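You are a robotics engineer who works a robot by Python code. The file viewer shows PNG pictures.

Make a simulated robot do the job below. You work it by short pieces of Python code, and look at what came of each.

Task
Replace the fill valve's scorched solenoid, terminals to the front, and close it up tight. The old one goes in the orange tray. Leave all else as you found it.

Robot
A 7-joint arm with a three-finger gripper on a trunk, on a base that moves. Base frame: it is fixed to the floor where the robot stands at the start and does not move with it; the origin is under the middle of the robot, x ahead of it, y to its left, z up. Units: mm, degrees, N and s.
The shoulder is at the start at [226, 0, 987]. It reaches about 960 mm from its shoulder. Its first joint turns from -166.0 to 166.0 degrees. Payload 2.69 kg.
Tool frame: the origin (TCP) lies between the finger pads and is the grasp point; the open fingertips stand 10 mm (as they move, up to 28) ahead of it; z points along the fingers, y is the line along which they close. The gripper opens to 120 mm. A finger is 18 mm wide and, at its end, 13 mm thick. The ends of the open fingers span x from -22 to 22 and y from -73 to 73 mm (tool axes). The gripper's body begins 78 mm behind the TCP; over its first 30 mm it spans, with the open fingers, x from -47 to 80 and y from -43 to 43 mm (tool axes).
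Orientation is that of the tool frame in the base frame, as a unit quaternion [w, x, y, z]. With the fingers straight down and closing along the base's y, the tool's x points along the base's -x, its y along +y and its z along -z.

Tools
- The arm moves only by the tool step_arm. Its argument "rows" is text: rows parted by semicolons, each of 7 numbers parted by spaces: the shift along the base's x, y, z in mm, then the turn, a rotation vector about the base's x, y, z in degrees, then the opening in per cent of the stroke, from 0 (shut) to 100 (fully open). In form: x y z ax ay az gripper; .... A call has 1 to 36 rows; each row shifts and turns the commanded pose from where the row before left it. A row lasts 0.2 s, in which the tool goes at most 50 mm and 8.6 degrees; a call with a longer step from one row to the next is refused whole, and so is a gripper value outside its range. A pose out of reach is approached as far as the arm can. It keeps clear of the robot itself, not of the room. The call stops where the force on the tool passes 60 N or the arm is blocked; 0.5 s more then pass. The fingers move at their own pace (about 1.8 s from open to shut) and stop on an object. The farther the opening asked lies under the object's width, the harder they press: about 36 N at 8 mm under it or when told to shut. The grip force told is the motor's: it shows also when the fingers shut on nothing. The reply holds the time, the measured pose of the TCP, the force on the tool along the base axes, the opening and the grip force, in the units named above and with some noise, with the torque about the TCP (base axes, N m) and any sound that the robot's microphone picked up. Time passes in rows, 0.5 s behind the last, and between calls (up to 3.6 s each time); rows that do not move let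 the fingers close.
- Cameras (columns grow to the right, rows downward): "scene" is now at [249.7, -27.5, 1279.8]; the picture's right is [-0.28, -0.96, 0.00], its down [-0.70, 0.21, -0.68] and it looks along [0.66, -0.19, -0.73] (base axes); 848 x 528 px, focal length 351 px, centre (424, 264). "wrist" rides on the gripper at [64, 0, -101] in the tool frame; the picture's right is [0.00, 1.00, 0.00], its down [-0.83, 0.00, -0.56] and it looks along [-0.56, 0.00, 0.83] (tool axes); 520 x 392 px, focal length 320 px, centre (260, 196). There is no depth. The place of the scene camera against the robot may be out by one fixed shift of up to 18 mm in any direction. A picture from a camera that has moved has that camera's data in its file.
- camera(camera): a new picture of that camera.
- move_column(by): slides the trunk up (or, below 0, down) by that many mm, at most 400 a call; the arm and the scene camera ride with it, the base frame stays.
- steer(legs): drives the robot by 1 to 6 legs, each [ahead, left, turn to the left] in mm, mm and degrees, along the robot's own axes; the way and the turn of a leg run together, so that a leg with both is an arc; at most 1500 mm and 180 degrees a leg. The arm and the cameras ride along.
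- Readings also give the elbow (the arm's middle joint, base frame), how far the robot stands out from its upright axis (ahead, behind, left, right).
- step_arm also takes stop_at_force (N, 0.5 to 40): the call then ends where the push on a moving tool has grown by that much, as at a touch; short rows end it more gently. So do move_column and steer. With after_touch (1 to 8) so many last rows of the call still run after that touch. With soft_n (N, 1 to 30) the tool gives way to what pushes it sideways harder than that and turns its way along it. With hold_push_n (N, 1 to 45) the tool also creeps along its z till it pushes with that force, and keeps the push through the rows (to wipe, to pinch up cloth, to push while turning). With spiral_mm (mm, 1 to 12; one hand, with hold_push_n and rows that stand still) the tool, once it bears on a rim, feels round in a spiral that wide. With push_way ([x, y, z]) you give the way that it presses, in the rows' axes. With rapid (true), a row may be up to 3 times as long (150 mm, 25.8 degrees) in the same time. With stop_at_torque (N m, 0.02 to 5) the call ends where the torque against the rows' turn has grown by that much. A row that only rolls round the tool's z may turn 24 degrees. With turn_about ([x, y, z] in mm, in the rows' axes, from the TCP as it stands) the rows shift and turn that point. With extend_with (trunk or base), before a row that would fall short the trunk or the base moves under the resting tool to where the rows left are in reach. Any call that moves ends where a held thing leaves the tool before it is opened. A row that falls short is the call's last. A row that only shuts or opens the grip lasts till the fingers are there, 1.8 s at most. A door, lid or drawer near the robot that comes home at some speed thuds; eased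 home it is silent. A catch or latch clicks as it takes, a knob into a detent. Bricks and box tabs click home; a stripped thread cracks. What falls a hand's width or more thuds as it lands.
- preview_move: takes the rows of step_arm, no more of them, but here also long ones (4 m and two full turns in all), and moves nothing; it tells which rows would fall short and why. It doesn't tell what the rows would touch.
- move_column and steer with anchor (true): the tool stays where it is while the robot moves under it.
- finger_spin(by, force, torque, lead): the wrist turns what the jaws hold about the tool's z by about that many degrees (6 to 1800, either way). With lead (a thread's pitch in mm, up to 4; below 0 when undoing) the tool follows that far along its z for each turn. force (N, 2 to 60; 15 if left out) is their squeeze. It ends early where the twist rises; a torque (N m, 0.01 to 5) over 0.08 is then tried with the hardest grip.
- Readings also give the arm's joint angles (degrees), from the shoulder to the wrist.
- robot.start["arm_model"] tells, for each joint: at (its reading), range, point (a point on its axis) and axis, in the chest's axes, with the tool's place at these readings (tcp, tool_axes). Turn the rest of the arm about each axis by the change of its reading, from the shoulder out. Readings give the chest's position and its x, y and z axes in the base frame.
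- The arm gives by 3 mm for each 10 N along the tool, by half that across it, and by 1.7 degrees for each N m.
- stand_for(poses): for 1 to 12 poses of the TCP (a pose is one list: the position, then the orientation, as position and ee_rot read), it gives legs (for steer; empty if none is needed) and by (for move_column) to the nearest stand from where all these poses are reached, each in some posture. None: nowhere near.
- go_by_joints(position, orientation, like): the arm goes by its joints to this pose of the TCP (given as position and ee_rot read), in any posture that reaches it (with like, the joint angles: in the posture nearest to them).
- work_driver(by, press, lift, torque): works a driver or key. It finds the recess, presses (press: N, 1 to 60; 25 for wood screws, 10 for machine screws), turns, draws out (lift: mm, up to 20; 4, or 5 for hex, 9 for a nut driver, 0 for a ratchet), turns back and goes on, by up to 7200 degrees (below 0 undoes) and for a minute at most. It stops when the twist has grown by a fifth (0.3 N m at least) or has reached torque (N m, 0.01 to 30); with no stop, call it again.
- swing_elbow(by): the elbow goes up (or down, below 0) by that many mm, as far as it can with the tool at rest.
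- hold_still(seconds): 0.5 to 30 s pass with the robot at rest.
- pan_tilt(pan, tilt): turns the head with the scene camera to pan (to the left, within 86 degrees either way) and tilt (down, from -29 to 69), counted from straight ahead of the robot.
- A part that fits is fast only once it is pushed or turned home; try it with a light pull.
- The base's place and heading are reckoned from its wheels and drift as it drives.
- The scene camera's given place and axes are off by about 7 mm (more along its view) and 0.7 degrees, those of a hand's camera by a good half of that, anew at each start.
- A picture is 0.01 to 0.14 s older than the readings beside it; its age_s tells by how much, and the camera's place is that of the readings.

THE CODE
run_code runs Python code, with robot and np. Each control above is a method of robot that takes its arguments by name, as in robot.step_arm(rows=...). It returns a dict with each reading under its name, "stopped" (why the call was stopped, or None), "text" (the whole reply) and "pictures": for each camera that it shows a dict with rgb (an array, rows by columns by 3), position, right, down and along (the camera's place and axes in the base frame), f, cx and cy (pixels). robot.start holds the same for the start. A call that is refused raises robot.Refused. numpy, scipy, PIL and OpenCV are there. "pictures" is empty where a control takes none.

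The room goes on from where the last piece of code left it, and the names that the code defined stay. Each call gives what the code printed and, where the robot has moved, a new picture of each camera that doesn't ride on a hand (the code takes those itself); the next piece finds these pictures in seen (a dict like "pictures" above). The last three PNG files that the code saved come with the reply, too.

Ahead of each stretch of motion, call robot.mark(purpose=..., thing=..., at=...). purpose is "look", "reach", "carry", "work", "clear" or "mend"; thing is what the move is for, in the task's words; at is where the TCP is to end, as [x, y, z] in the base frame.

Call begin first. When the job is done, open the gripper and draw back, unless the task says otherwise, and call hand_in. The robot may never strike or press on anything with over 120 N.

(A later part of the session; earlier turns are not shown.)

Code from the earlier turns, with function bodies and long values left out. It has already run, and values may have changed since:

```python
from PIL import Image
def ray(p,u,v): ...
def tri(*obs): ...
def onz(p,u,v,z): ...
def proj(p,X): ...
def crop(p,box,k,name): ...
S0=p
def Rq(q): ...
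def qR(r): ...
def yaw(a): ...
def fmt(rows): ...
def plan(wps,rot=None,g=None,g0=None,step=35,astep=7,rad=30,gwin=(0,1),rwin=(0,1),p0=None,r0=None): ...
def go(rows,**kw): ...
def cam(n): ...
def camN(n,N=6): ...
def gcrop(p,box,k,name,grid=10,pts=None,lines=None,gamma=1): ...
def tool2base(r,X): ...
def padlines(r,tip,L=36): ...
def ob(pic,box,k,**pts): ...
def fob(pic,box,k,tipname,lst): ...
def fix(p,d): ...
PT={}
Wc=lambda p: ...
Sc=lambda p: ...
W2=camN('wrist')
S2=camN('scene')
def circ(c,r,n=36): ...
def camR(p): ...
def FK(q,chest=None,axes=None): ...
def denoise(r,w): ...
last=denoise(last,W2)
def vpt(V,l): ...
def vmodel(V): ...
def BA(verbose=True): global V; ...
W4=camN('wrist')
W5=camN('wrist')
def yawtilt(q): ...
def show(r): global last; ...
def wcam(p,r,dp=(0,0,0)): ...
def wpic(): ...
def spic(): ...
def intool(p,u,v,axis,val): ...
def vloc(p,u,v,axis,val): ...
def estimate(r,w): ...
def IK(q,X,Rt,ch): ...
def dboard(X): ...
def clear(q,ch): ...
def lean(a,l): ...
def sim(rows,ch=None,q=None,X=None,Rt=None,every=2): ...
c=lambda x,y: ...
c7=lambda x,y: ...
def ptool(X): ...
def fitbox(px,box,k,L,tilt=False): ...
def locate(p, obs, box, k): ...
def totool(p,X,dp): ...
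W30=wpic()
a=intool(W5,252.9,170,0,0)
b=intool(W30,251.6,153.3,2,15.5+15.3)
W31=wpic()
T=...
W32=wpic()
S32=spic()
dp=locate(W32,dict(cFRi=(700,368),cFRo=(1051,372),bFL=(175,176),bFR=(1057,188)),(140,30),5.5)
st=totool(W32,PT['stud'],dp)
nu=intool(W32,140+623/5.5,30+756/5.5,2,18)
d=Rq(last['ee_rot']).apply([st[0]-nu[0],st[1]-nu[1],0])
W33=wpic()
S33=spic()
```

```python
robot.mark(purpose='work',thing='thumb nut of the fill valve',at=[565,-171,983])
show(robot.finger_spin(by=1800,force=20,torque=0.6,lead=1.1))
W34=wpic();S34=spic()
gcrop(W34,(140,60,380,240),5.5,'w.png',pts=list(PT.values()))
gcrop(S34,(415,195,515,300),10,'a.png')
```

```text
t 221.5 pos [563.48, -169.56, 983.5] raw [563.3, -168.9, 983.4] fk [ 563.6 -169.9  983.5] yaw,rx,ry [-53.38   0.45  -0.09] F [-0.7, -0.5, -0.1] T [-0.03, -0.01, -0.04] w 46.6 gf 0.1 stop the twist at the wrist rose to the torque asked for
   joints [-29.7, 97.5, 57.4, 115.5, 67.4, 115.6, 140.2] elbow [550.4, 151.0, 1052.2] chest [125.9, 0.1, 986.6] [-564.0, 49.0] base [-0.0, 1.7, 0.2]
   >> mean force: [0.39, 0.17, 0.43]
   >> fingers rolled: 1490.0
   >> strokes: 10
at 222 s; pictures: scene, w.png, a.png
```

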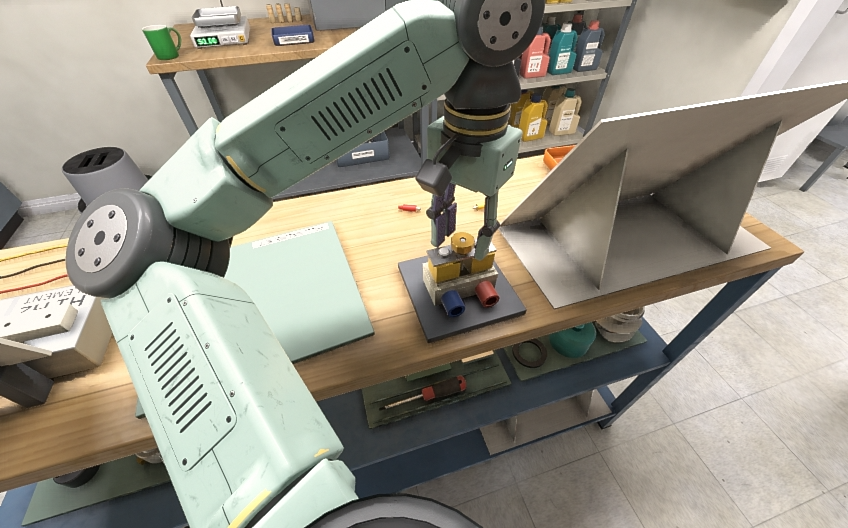

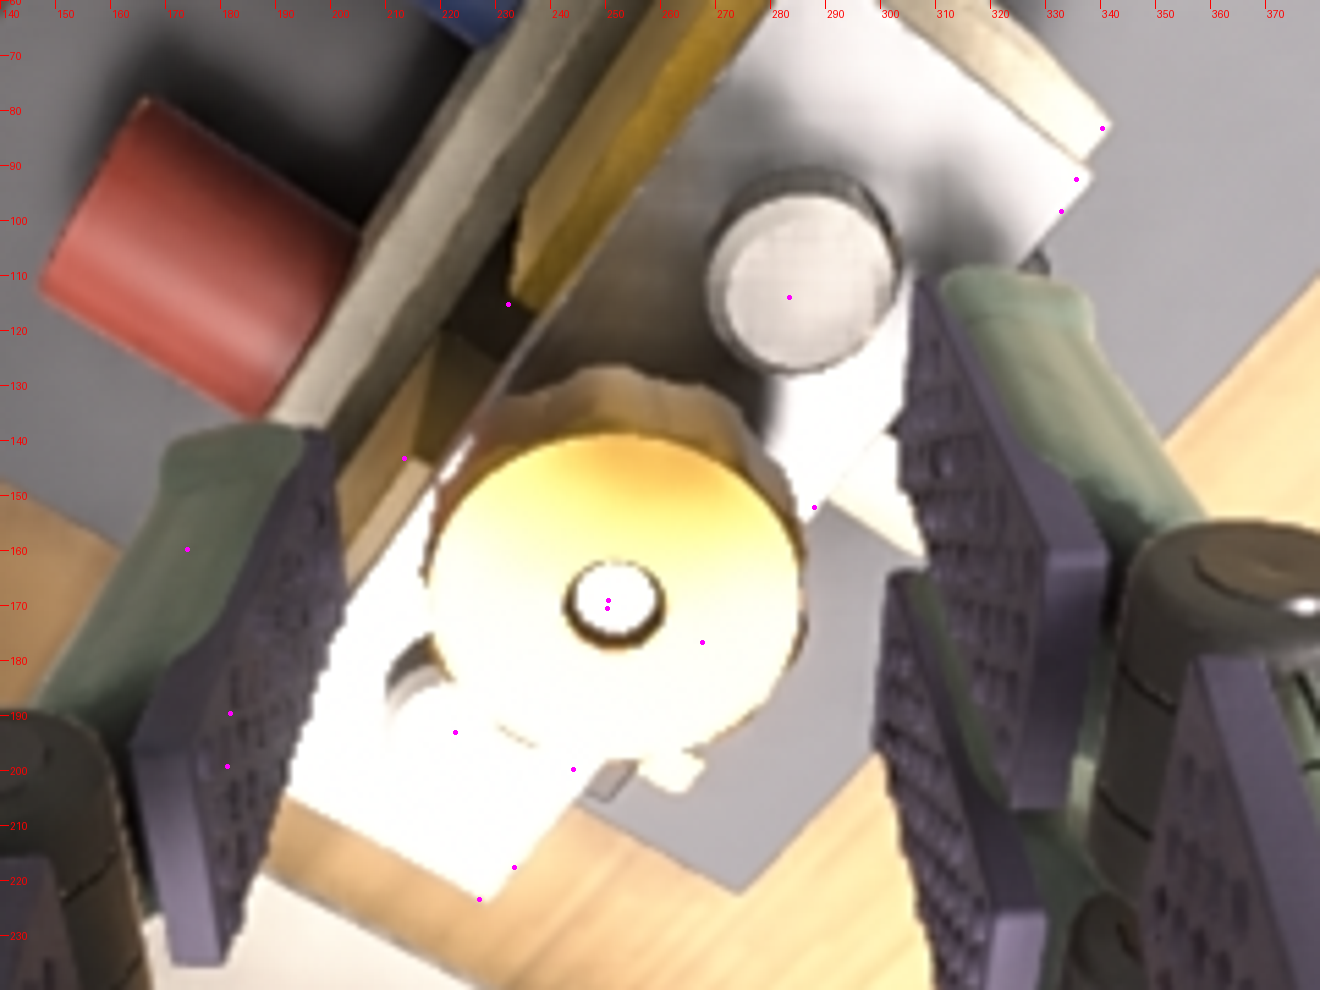

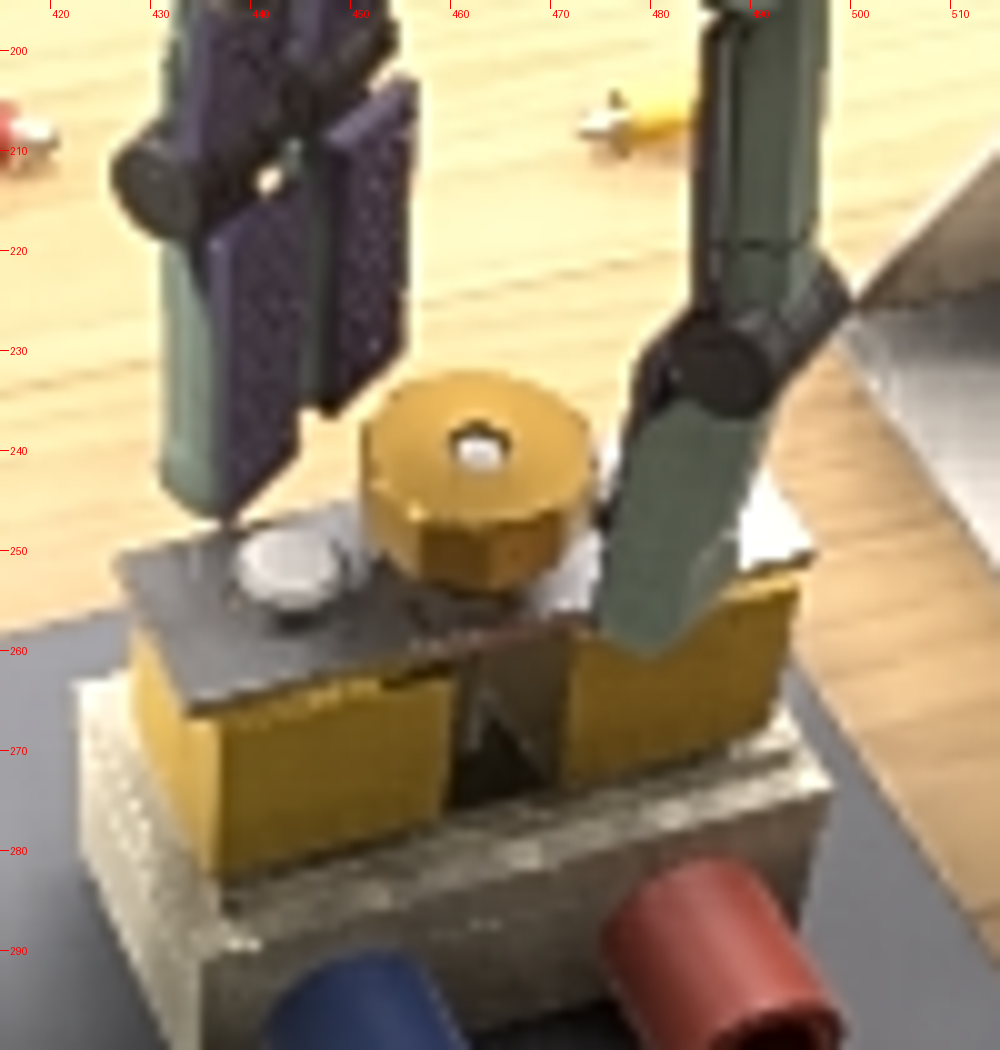

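```python
def z(p,cu,cv,h=14,k=20): return Image.fromarray(p['rgb']).resize((2*h*k,2*h*k),Image.BICUBIC,box=(cu-h,cv-h,cu+h,cv+h))
im=Image.new('RGB',(1120,1120))
im.paste(z(W2,253.3,165.4),(0,0));im.paste(z(W34,251.8,169.8),(560,0))
im.paste(z(S2,463,244),(0,560));im.paste(z(S34,463,244),(560,560));im.save('a.png')
p0=np.array(last['position'])
rows=plan([p0+[0,0,45],(545,-135,1065)],g0=39,g=100,gwin=(.3,1),rad=25,step=22)
print(robot.preview_move(rows=fmt(rows))['text'])
```

```text
every row is in reach
at 222 s; pictures: scene, a.png
```

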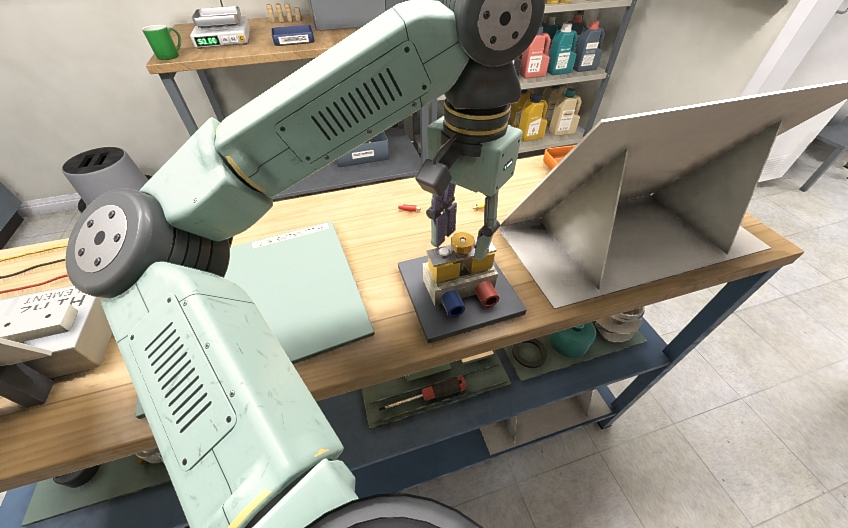

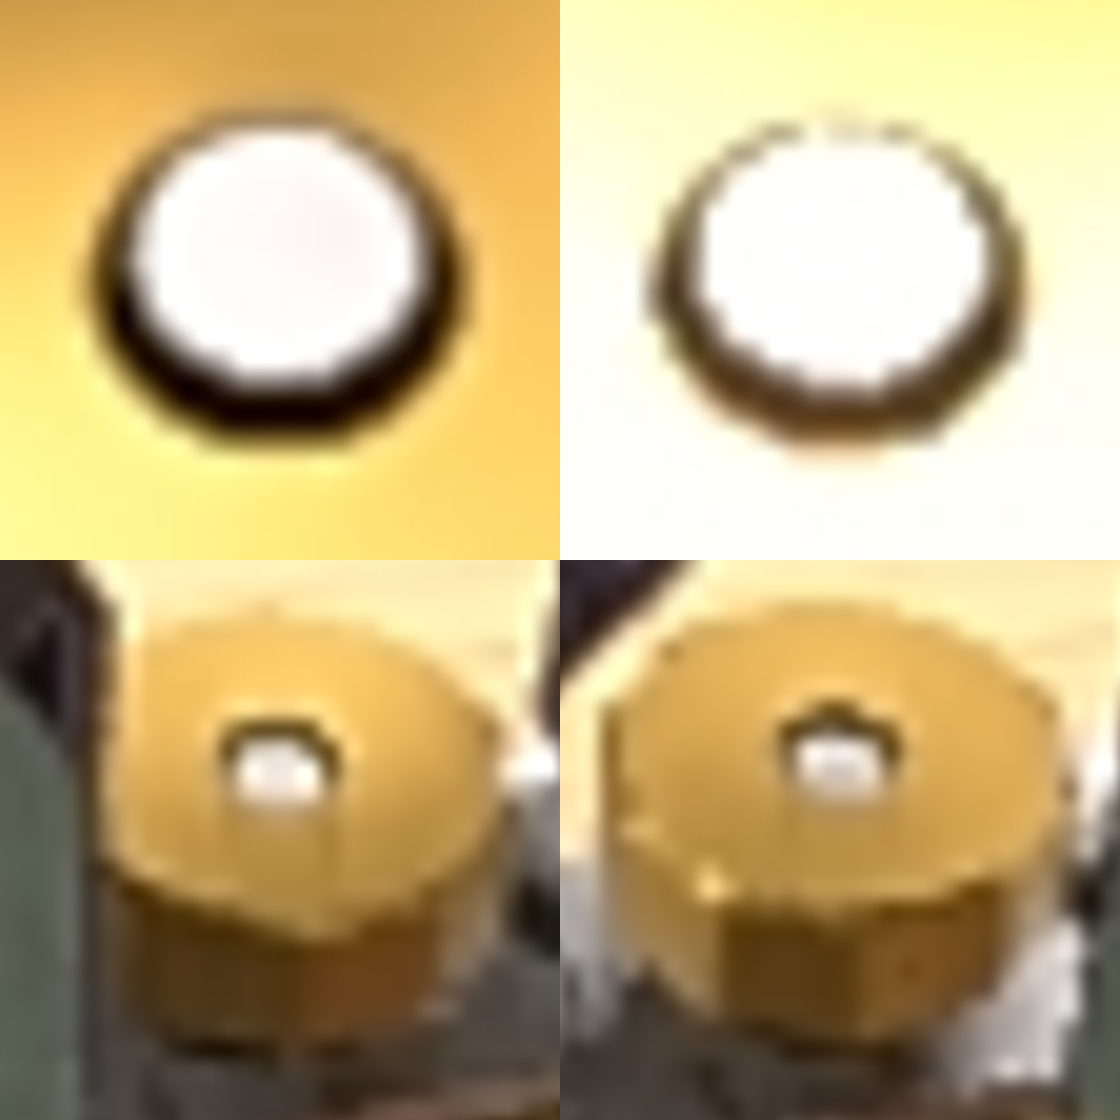

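```python
robot.mark(purpose='clear',thing='fill valve',at=[545,-135,1065])
go(rows)
W35=wpic();S35=spic()
crop(W35,(0,0,520,392),2.5,'w.png')
im=Image.new('RGB',(1400,700))
for i,s in enumerate((S0,S35)): im.paste(Image.fromarray(s['rgb']).crop((385,140,595,350)).resize((700,700),Image.BICUBIC),(700*i,0))
im.save('a.png')
```

```text
t 223.4 pos [545.25, -136.05, 1066.3] raw [545.4, -136.2, 1066.4] fk [ 545.2 -136.  1066.3] yaw,rx,ry [-53.48   0.39  -0.04] F [0.4, -0.5, -0.2] T [0.01, 0.0, 0.0] w 119.7 gf 0.1 stop None
   joints [-39.5, 112.5, 53.4, 110.5, 53.5, 112.8, 147.5] elbow [494.3, 186.6, 1142.7] chest [125.9, -0.0, 985.8] [-564.0, 49.0] base [-0.0, 1.7, 0.2]
at 223 s; pictures: scene, w.png, a.png
```

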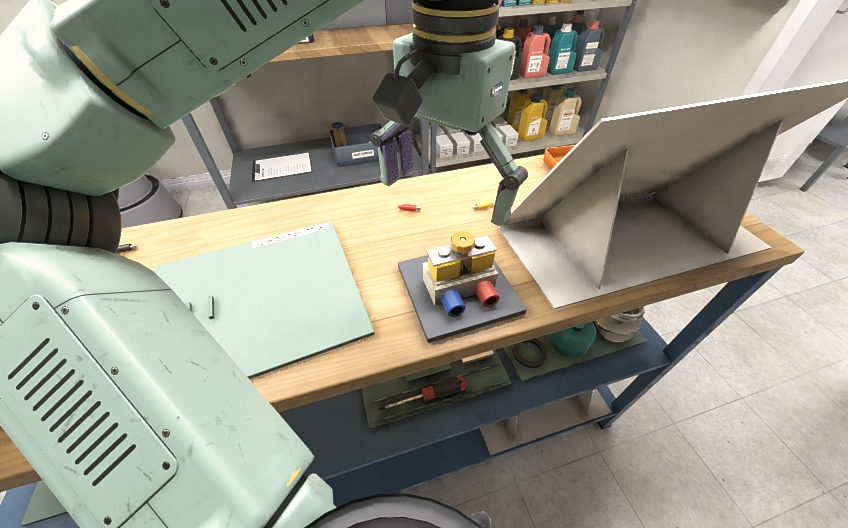

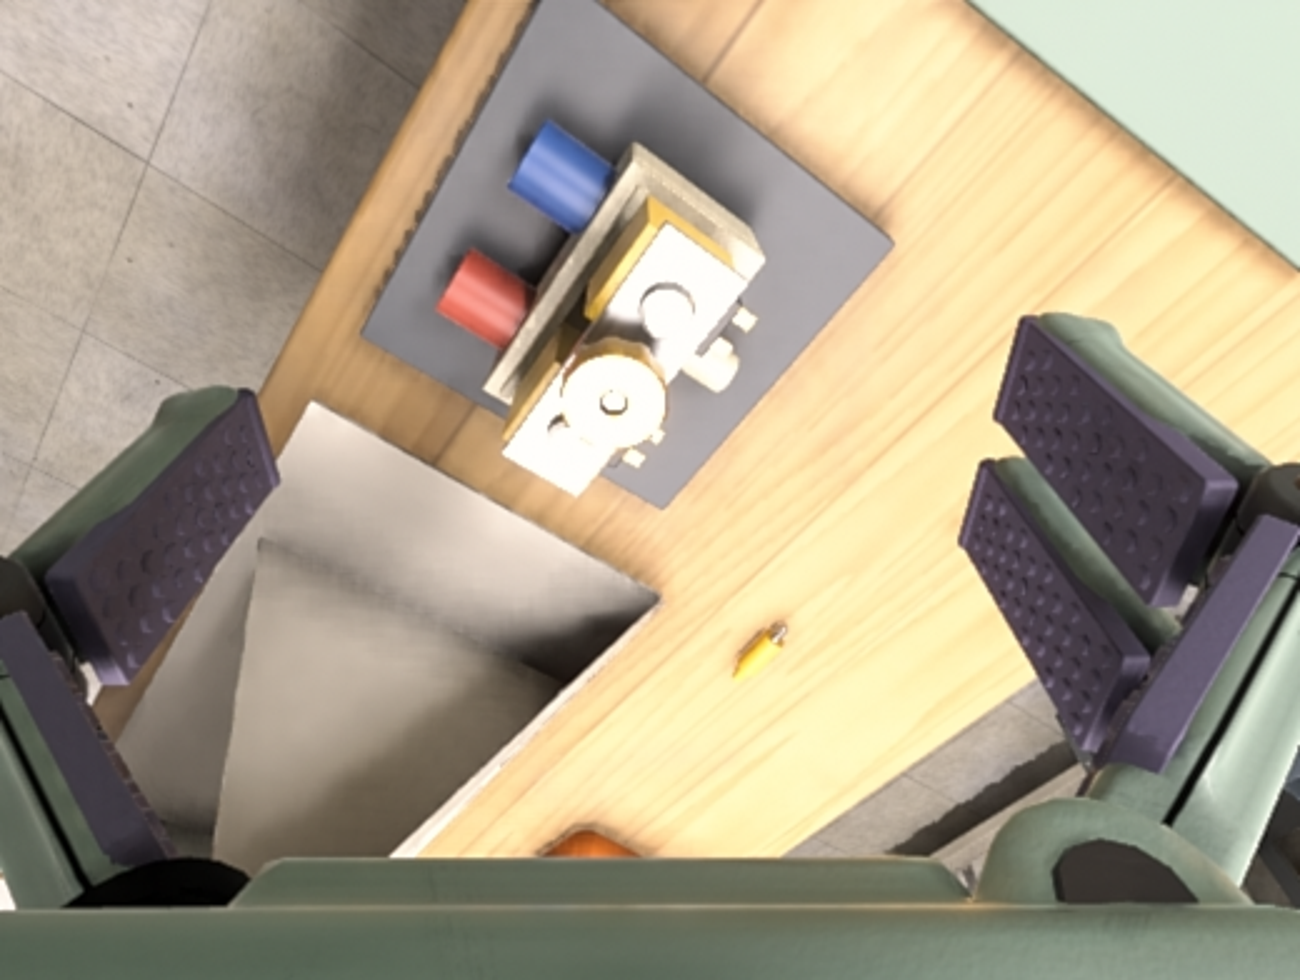

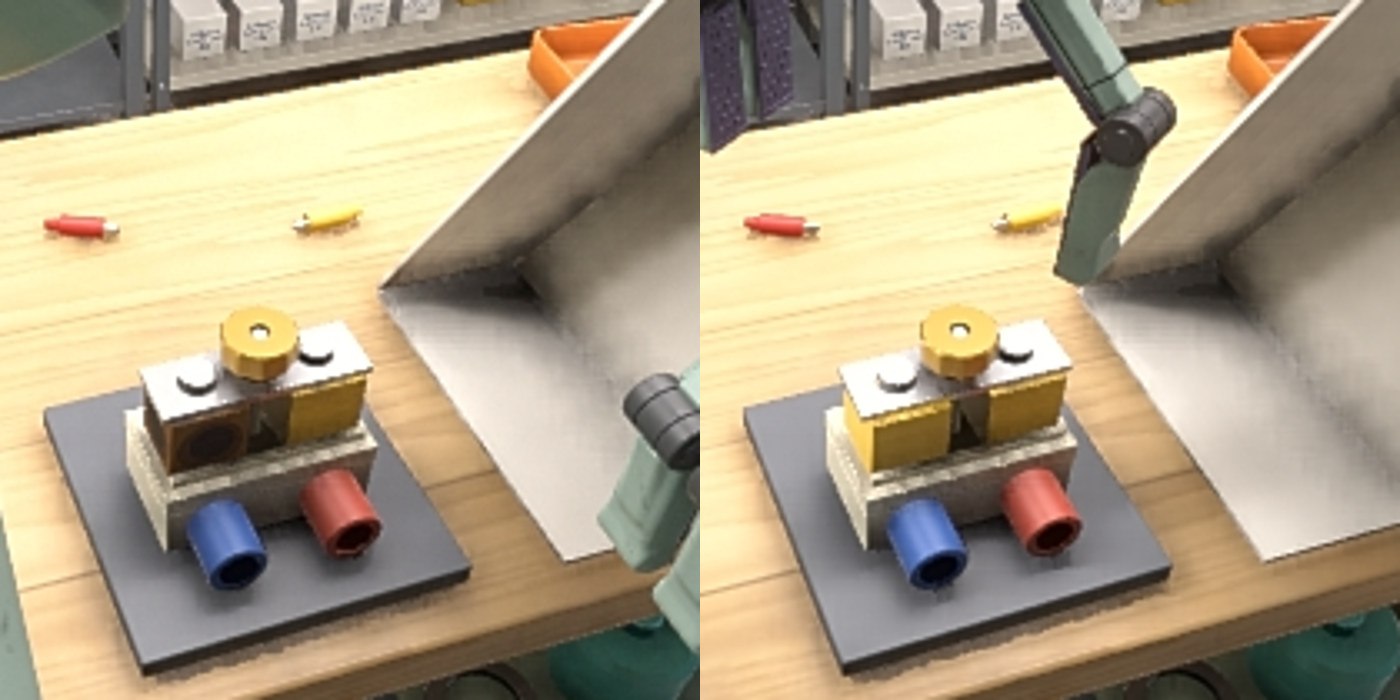

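Request:
hand_in()

```text
Handed in.
```

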